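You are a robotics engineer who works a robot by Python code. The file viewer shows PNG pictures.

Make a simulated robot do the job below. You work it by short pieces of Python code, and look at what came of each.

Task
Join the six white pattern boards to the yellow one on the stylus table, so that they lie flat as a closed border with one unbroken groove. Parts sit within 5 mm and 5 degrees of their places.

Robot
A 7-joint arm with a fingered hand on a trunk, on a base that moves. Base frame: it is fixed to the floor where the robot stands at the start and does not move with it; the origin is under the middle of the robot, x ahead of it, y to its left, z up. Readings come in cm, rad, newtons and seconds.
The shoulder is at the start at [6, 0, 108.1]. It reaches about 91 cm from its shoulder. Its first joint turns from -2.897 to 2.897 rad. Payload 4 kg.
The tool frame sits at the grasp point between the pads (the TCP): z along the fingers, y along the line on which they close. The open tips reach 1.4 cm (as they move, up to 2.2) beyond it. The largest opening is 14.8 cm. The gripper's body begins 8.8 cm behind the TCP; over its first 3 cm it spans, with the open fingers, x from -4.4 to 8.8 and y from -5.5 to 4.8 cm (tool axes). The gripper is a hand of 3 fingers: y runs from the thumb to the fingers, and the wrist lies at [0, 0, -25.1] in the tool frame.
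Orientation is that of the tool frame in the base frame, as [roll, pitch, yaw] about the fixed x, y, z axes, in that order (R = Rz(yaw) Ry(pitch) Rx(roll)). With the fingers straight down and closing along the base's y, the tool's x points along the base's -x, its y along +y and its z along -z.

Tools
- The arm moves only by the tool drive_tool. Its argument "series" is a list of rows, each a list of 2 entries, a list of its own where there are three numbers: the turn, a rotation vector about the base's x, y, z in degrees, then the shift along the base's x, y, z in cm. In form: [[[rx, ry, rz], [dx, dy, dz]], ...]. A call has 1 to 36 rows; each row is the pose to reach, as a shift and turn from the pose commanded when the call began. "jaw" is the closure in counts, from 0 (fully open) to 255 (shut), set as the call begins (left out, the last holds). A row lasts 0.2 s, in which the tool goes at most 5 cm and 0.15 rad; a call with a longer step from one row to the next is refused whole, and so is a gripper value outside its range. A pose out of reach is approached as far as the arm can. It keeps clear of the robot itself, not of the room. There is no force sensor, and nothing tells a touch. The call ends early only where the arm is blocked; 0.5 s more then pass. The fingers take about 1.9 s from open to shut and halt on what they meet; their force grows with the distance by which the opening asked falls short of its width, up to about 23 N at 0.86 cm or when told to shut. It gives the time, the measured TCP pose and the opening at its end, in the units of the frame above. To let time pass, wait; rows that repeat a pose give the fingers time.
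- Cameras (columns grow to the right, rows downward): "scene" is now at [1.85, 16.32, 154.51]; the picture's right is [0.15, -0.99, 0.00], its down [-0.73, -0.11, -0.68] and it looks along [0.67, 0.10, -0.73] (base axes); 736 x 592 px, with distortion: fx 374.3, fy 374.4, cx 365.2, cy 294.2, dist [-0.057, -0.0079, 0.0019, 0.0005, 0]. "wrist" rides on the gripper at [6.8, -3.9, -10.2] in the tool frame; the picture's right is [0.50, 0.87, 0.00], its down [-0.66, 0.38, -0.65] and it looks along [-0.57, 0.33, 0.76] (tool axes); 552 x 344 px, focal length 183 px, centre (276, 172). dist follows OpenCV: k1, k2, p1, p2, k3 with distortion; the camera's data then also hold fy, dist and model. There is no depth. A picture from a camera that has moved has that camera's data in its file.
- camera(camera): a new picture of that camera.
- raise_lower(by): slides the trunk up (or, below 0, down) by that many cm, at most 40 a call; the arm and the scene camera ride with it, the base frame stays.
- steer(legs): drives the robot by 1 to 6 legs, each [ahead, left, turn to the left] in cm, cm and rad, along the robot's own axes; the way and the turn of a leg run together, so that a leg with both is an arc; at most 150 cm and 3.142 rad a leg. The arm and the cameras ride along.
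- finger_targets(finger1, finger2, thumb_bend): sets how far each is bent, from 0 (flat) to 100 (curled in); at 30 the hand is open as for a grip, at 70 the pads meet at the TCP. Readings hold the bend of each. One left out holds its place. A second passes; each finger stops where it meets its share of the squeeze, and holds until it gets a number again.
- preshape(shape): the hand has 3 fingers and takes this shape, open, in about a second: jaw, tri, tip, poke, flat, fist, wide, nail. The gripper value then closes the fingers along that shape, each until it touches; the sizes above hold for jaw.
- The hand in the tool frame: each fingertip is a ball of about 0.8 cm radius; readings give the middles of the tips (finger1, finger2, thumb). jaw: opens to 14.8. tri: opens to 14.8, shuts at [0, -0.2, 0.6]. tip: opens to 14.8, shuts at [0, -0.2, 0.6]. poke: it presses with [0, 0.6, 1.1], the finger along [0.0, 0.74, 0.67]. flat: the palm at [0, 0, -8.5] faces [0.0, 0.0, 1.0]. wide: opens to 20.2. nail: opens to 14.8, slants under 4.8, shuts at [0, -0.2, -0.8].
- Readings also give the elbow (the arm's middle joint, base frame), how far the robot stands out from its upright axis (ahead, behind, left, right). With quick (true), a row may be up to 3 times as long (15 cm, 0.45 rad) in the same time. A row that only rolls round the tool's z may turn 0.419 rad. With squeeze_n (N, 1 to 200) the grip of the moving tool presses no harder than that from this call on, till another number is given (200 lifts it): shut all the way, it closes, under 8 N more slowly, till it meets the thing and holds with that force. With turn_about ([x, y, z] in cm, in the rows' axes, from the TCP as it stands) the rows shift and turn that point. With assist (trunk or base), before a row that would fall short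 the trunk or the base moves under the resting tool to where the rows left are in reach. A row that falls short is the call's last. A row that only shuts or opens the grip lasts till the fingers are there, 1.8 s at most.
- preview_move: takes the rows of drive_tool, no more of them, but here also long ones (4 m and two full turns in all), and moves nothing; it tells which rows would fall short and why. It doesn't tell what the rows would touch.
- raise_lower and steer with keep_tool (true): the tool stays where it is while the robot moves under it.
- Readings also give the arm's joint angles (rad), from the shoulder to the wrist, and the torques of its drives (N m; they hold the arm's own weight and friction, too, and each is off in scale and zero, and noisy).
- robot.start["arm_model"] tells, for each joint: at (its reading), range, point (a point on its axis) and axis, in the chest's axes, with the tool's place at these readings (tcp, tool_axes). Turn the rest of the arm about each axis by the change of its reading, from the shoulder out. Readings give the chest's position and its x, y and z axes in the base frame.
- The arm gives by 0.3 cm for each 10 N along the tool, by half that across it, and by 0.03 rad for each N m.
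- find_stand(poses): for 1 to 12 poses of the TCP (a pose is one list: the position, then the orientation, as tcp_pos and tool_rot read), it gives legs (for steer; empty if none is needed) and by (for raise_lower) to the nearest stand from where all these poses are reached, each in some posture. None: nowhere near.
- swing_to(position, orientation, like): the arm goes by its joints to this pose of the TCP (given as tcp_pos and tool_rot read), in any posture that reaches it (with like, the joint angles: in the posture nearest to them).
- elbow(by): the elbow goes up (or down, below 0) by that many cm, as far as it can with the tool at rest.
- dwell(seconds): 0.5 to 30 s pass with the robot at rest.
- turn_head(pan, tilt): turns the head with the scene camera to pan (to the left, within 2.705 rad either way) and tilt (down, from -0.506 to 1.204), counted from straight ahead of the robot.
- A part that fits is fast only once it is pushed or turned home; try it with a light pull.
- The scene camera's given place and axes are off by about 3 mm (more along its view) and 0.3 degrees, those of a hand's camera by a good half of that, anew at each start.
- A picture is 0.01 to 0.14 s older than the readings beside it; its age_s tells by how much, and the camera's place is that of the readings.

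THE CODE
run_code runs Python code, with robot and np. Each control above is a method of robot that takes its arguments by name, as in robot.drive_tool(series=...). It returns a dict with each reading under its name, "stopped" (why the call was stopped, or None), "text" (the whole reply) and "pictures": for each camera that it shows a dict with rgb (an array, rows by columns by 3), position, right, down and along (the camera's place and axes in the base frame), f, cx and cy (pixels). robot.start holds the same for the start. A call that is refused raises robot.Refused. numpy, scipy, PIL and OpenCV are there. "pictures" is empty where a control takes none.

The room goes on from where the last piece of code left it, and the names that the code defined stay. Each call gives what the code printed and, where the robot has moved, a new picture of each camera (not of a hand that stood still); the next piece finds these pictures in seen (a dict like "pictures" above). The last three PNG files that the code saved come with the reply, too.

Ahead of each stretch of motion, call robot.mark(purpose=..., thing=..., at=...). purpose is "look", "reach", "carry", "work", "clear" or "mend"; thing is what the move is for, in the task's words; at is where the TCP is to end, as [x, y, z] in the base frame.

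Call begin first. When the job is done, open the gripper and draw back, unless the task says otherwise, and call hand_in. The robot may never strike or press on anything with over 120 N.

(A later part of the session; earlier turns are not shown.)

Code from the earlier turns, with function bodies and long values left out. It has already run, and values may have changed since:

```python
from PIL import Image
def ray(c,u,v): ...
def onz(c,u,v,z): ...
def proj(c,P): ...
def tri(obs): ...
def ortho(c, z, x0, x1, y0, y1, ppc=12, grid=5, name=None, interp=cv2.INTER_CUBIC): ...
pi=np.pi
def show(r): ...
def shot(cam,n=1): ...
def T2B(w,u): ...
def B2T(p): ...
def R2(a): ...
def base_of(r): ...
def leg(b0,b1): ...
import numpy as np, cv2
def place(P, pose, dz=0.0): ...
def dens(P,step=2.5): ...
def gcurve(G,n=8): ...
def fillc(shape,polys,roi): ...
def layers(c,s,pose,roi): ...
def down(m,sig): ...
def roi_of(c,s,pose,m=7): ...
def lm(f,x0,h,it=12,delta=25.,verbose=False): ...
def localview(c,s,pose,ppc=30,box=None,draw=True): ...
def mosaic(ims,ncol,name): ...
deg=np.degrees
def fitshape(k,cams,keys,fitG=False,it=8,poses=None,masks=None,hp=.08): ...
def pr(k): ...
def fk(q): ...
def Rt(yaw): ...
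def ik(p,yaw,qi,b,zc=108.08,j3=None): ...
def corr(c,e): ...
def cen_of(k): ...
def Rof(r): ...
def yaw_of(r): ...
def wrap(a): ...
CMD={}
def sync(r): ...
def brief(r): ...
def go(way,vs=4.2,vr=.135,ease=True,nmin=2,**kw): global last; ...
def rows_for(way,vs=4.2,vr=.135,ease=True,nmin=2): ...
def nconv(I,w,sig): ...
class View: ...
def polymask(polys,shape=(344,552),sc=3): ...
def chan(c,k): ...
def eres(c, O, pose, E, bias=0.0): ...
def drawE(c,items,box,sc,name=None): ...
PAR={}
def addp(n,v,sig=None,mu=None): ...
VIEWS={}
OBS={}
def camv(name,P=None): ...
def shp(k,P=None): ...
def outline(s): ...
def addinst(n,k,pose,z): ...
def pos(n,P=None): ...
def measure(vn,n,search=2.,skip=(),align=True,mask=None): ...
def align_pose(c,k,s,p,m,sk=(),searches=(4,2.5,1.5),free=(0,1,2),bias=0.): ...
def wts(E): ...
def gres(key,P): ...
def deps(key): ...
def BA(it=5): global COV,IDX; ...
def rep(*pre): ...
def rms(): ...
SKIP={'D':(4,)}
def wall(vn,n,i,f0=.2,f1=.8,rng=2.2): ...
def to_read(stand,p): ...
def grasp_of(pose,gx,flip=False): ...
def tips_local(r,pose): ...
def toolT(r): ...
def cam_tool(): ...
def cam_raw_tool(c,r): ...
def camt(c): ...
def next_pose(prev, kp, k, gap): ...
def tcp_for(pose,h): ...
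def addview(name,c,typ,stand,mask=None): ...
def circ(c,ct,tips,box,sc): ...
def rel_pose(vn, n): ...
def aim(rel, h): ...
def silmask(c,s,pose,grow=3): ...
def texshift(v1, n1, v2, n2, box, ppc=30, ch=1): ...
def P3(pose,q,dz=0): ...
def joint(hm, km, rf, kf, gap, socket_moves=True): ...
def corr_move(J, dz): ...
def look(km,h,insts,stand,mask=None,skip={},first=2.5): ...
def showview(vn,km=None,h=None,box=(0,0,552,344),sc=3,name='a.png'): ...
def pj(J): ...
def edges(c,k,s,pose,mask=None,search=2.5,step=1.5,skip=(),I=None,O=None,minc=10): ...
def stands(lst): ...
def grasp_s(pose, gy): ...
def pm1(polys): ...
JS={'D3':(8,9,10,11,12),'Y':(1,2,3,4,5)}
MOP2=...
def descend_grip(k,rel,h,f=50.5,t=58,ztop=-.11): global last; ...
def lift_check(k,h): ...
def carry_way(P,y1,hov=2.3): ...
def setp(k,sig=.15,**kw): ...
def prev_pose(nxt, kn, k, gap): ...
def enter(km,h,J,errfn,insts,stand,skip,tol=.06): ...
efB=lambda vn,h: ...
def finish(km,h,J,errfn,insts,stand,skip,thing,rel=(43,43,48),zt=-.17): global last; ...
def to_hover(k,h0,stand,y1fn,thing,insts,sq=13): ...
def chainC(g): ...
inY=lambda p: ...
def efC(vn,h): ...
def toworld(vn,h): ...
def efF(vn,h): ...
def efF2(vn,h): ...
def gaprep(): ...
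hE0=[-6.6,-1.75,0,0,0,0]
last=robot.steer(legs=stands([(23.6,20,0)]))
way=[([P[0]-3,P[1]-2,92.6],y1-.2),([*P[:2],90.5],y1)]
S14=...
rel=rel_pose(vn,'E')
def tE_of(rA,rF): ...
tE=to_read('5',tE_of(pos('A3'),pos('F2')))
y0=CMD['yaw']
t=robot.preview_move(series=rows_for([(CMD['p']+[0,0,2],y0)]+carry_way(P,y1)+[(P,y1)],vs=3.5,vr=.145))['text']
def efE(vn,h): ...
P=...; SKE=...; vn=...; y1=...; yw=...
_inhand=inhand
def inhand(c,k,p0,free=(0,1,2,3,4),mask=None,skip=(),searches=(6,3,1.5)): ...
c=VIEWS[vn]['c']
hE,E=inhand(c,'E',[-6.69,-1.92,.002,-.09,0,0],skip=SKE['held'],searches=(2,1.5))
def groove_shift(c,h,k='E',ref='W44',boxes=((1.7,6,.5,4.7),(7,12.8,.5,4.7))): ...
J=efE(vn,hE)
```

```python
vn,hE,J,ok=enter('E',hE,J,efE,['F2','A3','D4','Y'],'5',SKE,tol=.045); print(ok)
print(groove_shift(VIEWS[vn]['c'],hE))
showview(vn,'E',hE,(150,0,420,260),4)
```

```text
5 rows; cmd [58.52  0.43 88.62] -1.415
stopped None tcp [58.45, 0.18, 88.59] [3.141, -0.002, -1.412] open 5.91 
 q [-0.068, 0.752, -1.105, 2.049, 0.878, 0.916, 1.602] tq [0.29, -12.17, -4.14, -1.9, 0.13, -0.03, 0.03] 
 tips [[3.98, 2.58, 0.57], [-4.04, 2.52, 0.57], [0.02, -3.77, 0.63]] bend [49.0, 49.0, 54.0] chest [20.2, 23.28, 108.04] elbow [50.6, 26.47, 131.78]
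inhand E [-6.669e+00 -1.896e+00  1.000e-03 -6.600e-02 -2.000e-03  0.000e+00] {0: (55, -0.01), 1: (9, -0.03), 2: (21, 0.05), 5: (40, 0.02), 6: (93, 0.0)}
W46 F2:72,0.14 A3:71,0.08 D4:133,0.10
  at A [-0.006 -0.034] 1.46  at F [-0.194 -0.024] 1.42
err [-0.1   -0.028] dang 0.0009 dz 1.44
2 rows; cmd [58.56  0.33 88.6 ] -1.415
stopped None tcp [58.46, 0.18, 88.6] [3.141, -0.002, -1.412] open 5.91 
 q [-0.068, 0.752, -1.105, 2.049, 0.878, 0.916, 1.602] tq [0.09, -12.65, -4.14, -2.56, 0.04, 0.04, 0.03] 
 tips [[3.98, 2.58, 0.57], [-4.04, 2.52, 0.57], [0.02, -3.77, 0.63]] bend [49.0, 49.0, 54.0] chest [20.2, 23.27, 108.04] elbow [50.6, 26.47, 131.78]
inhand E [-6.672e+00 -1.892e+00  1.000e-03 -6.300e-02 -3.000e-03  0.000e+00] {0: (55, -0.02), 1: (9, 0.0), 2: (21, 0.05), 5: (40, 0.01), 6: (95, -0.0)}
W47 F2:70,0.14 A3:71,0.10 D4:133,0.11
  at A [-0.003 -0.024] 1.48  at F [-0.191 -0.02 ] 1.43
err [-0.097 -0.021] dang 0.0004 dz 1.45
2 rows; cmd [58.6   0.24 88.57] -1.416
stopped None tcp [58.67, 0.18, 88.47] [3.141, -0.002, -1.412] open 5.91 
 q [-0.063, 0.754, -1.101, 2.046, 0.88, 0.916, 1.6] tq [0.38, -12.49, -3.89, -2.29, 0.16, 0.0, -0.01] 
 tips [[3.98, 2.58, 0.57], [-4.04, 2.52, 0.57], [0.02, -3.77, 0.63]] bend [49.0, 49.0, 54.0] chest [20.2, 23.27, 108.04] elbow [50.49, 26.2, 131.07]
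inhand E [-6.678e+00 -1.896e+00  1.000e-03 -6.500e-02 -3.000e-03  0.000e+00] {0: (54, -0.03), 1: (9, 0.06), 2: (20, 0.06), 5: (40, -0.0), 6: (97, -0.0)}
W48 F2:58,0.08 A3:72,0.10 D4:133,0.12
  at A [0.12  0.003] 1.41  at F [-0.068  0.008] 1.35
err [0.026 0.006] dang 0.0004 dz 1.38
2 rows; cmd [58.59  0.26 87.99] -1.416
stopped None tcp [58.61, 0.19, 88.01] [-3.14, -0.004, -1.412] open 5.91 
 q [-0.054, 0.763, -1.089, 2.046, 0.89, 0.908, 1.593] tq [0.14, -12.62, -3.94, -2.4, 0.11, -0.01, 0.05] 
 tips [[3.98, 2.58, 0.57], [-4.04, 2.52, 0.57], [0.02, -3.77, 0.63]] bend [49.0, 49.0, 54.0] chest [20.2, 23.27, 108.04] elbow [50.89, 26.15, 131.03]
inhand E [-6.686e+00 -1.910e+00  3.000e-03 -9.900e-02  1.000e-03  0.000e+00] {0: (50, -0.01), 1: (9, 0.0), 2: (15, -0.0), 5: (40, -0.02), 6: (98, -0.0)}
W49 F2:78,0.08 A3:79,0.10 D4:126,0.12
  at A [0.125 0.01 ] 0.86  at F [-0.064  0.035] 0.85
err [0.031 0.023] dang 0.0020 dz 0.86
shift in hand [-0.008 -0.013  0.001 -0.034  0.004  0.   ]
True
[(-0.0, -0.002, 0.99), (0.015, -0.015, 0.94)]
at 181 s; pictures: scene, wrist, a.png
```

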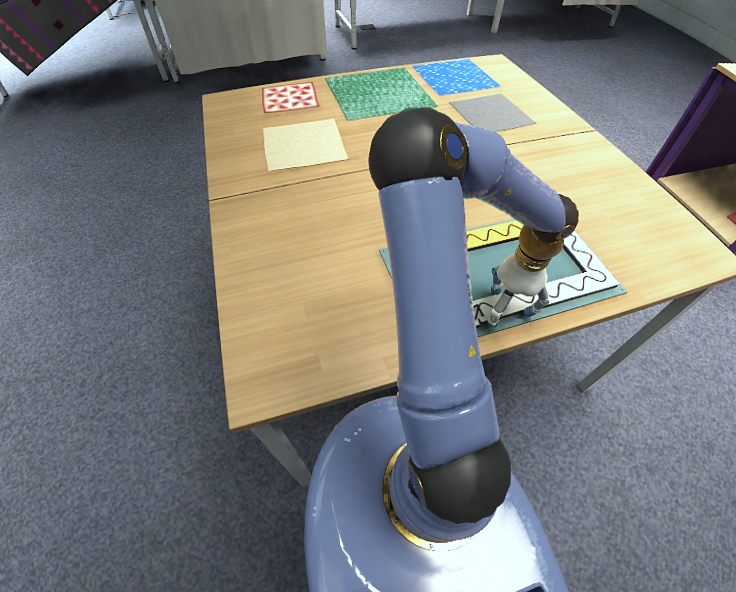

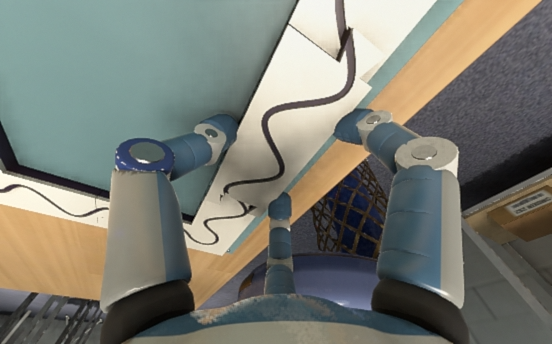

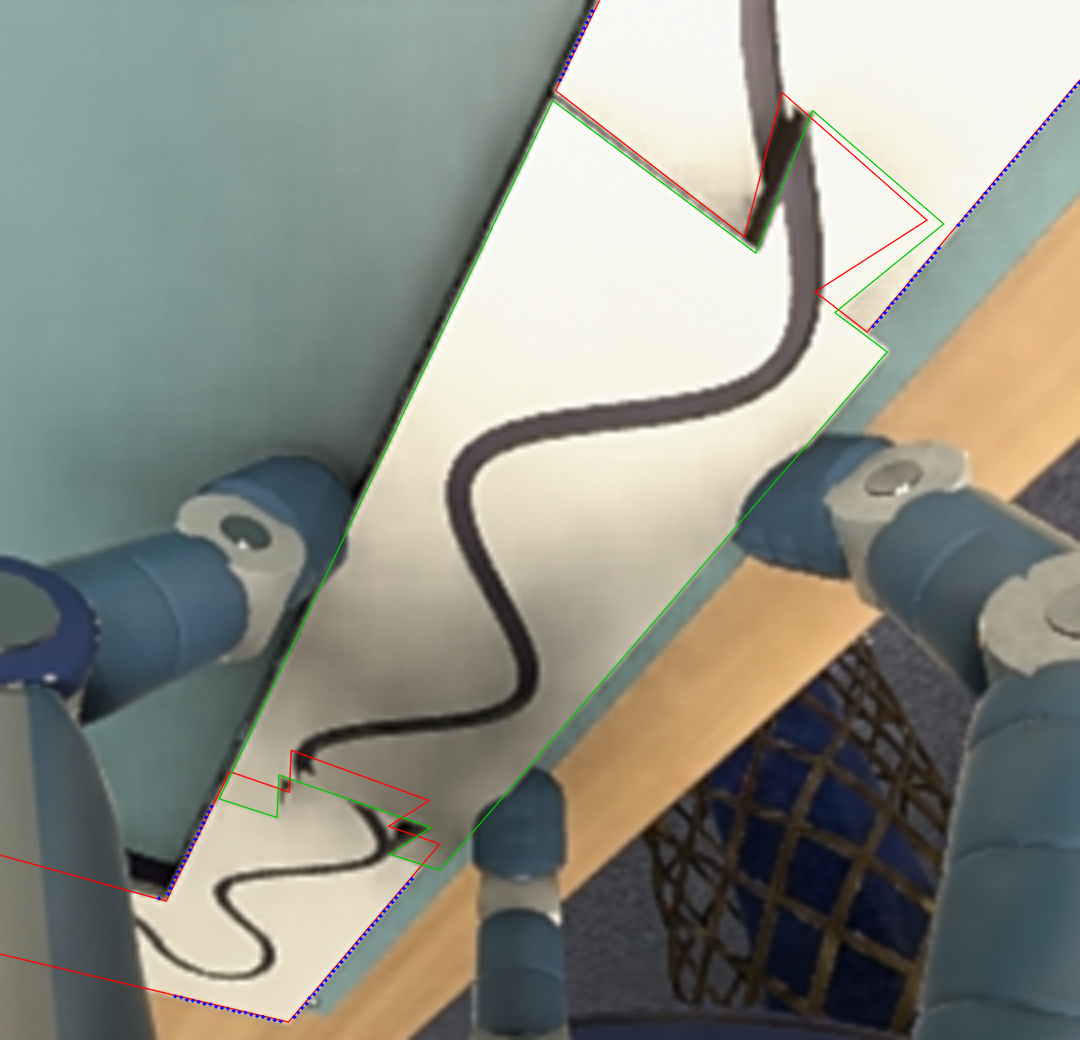

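```python
vn,hE,J=finish('E',hE,J,efE,['F2','A3','D4','Y'],'5',dict(JS,held=(1,2,3,5,7,8,9,10,11)),'long straight white board in the last gap',zt=-.24)
Image.fromarray(VIEWS[vn]['c']['rgb'][0:280,120:430]).resize((1240,1120),Image.LANCZOS).save('a.png')
```

```text
3 rows; cmd [58.57  0.28 87.27] -1.418
stopped None tcp [58.59, 0.15, 87.41] [-3.138, -0.004, -1.414] open 5.91 
 q [-0.047, 0.771, -1.073, 2.053, 0.908, 0.892, 1.585] tq [0.27, -11.87, -2.7, -1.26, 0.07, 0.02, -0.05] 
 tips [[3.98, 2.58, 0.57], [-4.04, 2.52, 0.57], [0.02, -3.77, 0.63]] bend [49.0, 49.0, 54.0] chest [20.18, 23.28, 108.05] elbow [51.01, 25.96, 131.05]
inhand E [-6.686e+00 -1.894e+00 -1.000e-03 -1.000e-01  2.000e-03  0.000e+00] {0: (56, -0.0), 6: (98, -0.01)}
W50 F2:86,0.06 A3:89,0.13 D4:119,0.13
  at A [0.059 0.043] 0.18  at F [-0.131 -0.003] 0.19
err [-0.036  0.021] dang -0.0033 dz 0.18
stopped None tcp [58.63, 0.28, 87.25] [3.14, 0.002, -1.421] open 7.07 
 q [-0.045, 0.777, -1.073, 2.049, 0.908, 0.895, 1.593] tq [0.42, -11.68, -3.67, -1.81, -0.17, 0.08, 0.05] 
 tips [[4.97, 3.1, 0.59], [-5.0, 3.1, 0.58], [0.05, -3.91, 0.53]] bend [43.0, 42.0, 52.0] chest [20.2, 23.28, 108.04] elbow [51.3, 25.92, 130.98]
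inhand E [-6.686e+00 -2.063e+00  6.000e-03 -2.270e-01  6.000e-03  0.000e+00] {0: (45, 0.01), 6: (101, -0.0)}
W51 F2:149,0.20 A3:74,0.21 D4:105,0.13
  at A [-0.012 -0.032] -0.05  at F [-0.2   -0.033] -0.01
err [-0.106 -0.032] dang 0.0000 dz -0.03
at 183 s; pictures: scene, wrist, a.png
```

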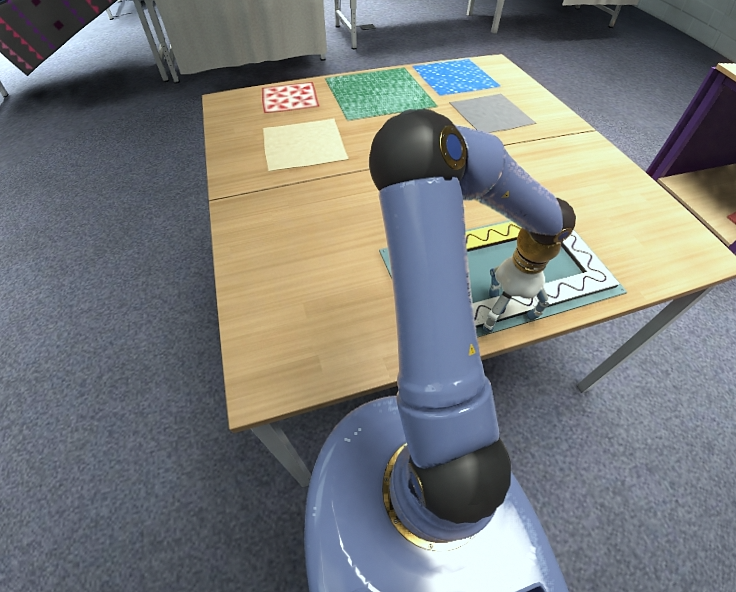

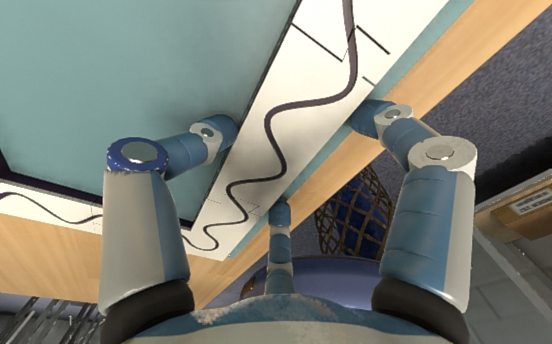

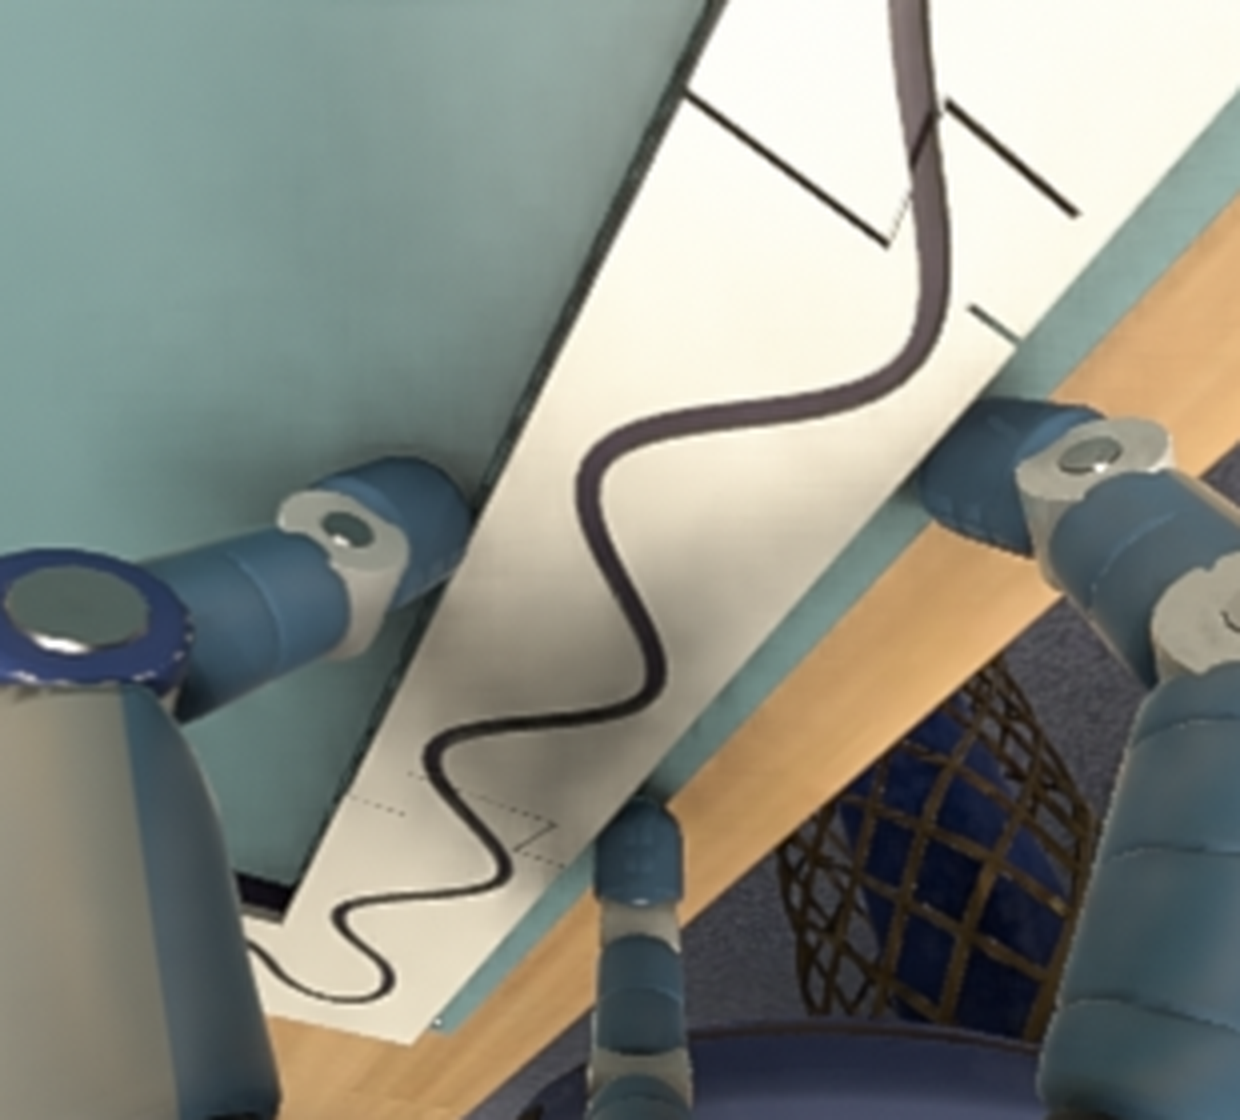

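```python
Pc=np.r_[T2B(72,34),104]
robot.mark(purpose='clear',thing='closed border of pattern boards',at=Pc.tolist())
y0=CMD['yaw']
r=go([(CMD['p']+[0,0,2.6],y0)],vs=.9,ease=False)
r=go([(CMD['p']+[0,2,5],y0),(Pc,y0+.9)],vs=4,jaw=0)
S15=shot('scene',6); W15=shot('wrist',4)
addview('S15',S15,'S','5',None)
Yp=np.array(pos('Y'))
o=localview(camv('S15'),shp('Y'),pos('Y'),26,(-15,40,-4,29),draw=False)[::-1,::-1]
Image.fromarray(o).save('a.png')
Image.fromarray(S15['rgb'][195:360,370:640]).resize((1620,990),Image.LANCZOS).save('b.png')
```

```text
3 rows; cmd [58.57  0.28 89.87] -1.418
stopped None tcp [58.46, 0.15, 89.81] [3.138, 0.002, -1.423] open 7.8 
 q [-0.086, 0.733, -1.133, 2.037, 0.843, 0.944, 1.637] tq [-0.35, -12.41, -3.94, -2.48, -0.03, 0.11, 0.04] 
 tips [[4.98, 2.91, 0.61], [-5.04, 2.95, 0.56], [0.02, -4.91, 0.62]] bend [43.0, 43.0, 47.0] chest [20.21, 23.27, 108.04] elbow [50.09, 26.53, 131.88]
14 rows; cmd [ 66.11  44.38 104.  ] -0.518
stopped None tcp [66.12, 44.42, 104.05] [3.137, 0.001, -0.518] open 14.79 
 q [-1.197, 0.628, -1.269, 1.677, 0.616, 1.312, 2.053] tq [0.49, -11.56, -3.56, -3.5, 0.04, 0.08, -0.02] 
 tips [[7.15, 4.08, 0.66], [-7.07, 4.12, 0.54], [-0.08, -8.27, 0.6]] bend [30.0, 30.0, 30.0] chest [20.2, 23.29, 108.06] elbow [34.03, 43.58, 134.59]
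at 188 s; pictures: scene, wrist, a.png, b.png
```

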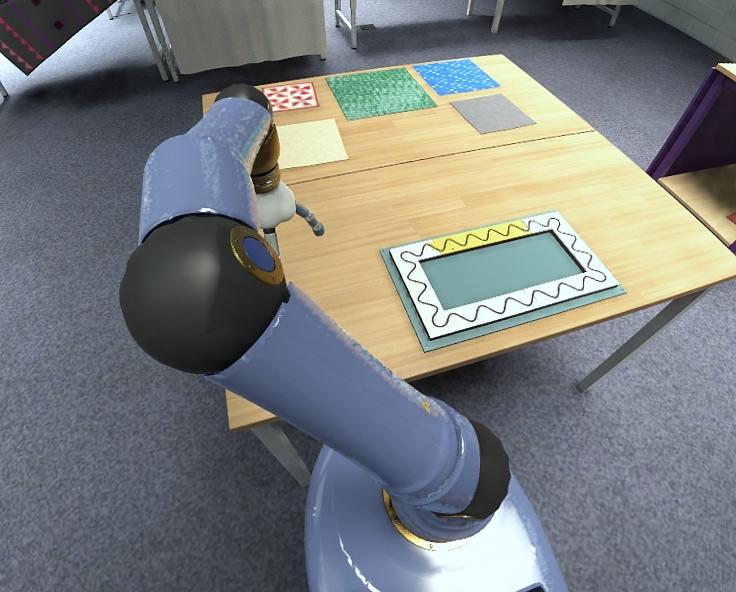

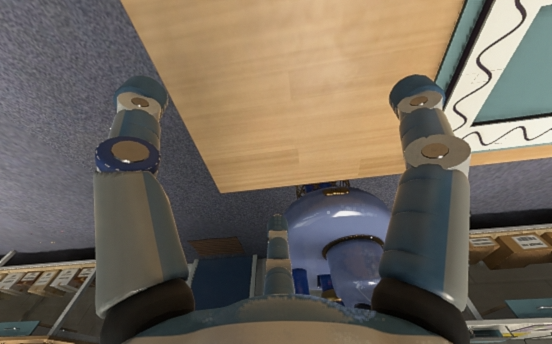

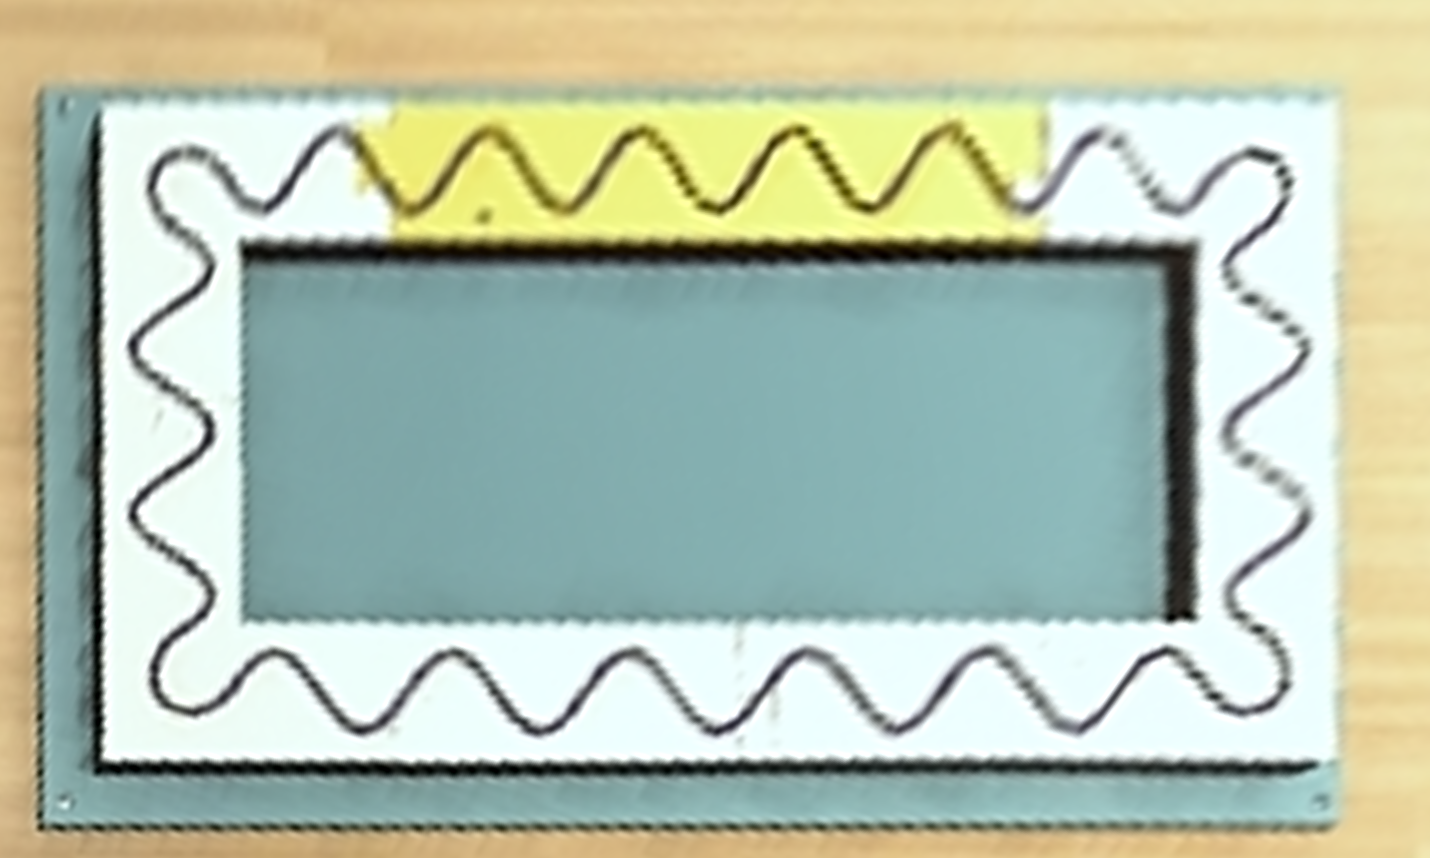

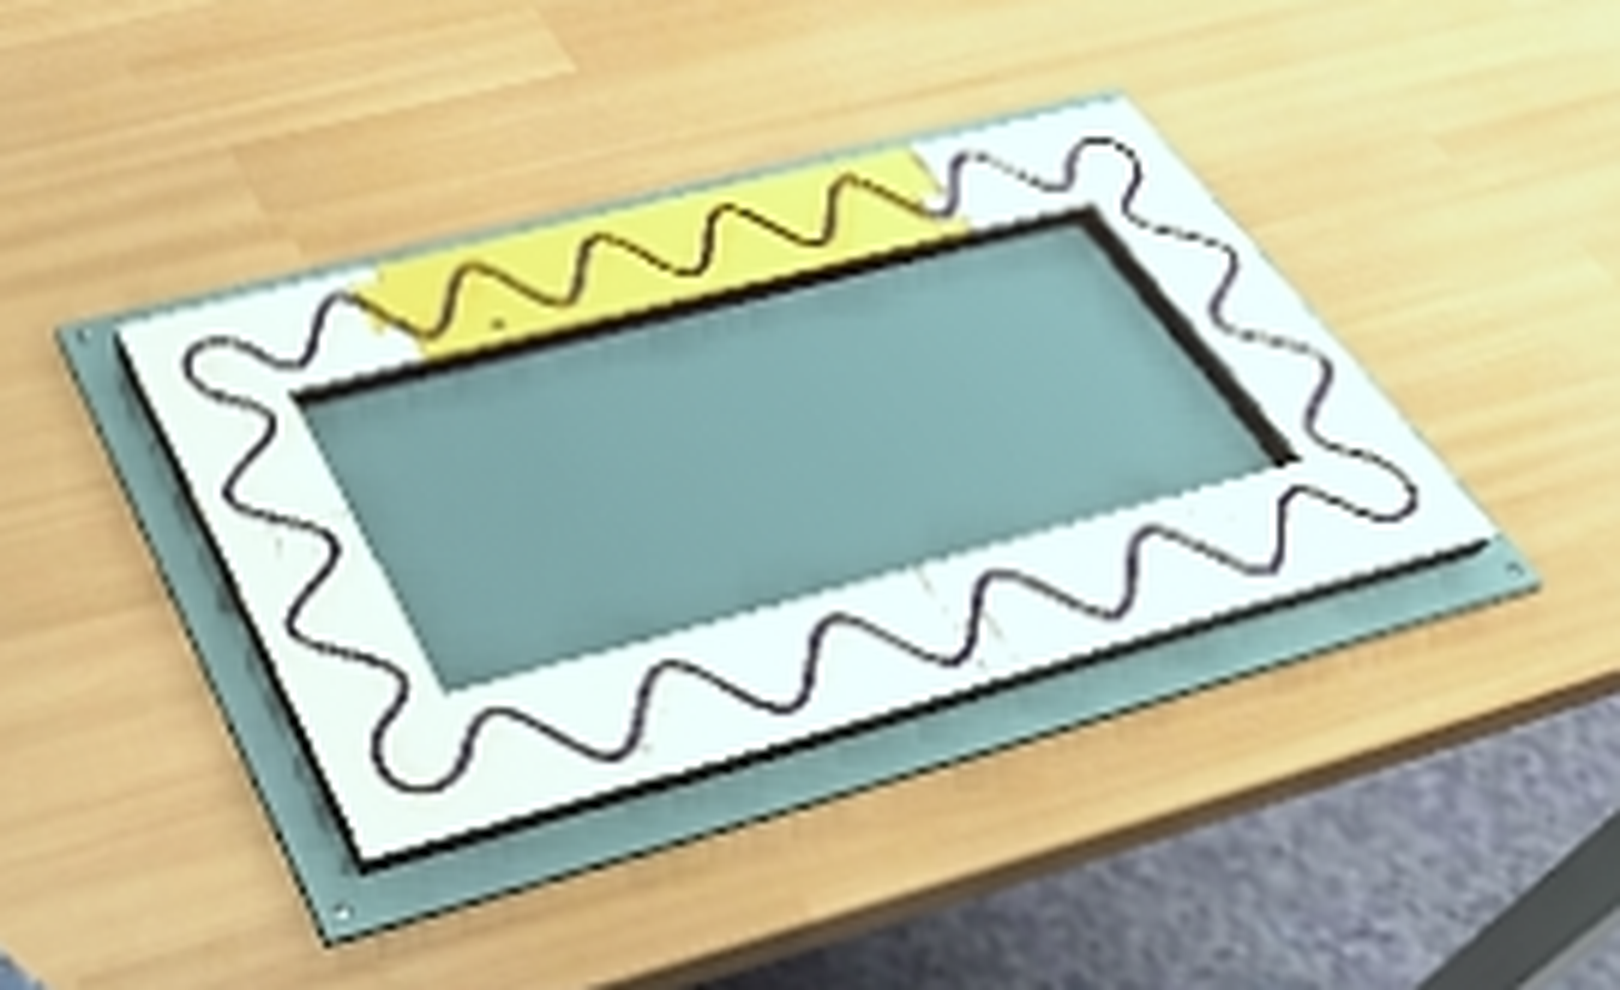

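```python
measure('S15','Y',1.5,skip=JS['Y']);measure('S15','M',1.5);BA(2)
c=camv('S15'); p=pos('Y'); prev='Y'
for k in 'DAEFCB':
    p=next_pose(p,prev,k,.11); prev=k; s=shp(k)
    sk=(1,2,3,4,5,8,9,10,11,12) if s.get('Ls') else (1,2,3,4,5,7,8,9,10,11)
    q,E=align_pose(c,k,s,p,None,sk,searches=(2,1.5),bias=PAR['b.S']); m=cen_of(k)
    print(k,'off mm',(10*R2(-p[2])@(place(m,q)-place(m,p))[0][:2]).round(1),'deg',round(deg(q[2]-p[2]),2))
pj(joint(p,'B',pos('Y'),'Y',.11,False))
```

```text
D off mm [-0.6  0.8] deg 0.24
A off mm [1.2 0.6] deg 0.03
E off mm [-0.1  0.4] deg 0.23
F off mm [-0.1  1.1] deg 0.18
C off mm [ 0.7 -1.7] deg -0.27
B off mm [-1.8 -0.7] deg -0.23
err [-0.006  0.034] dang 0.0000 dz 0.00
at 188 s; pictures: none, as the robot has not moved
```

Request:
hand_in()

```text
Handed in.
```

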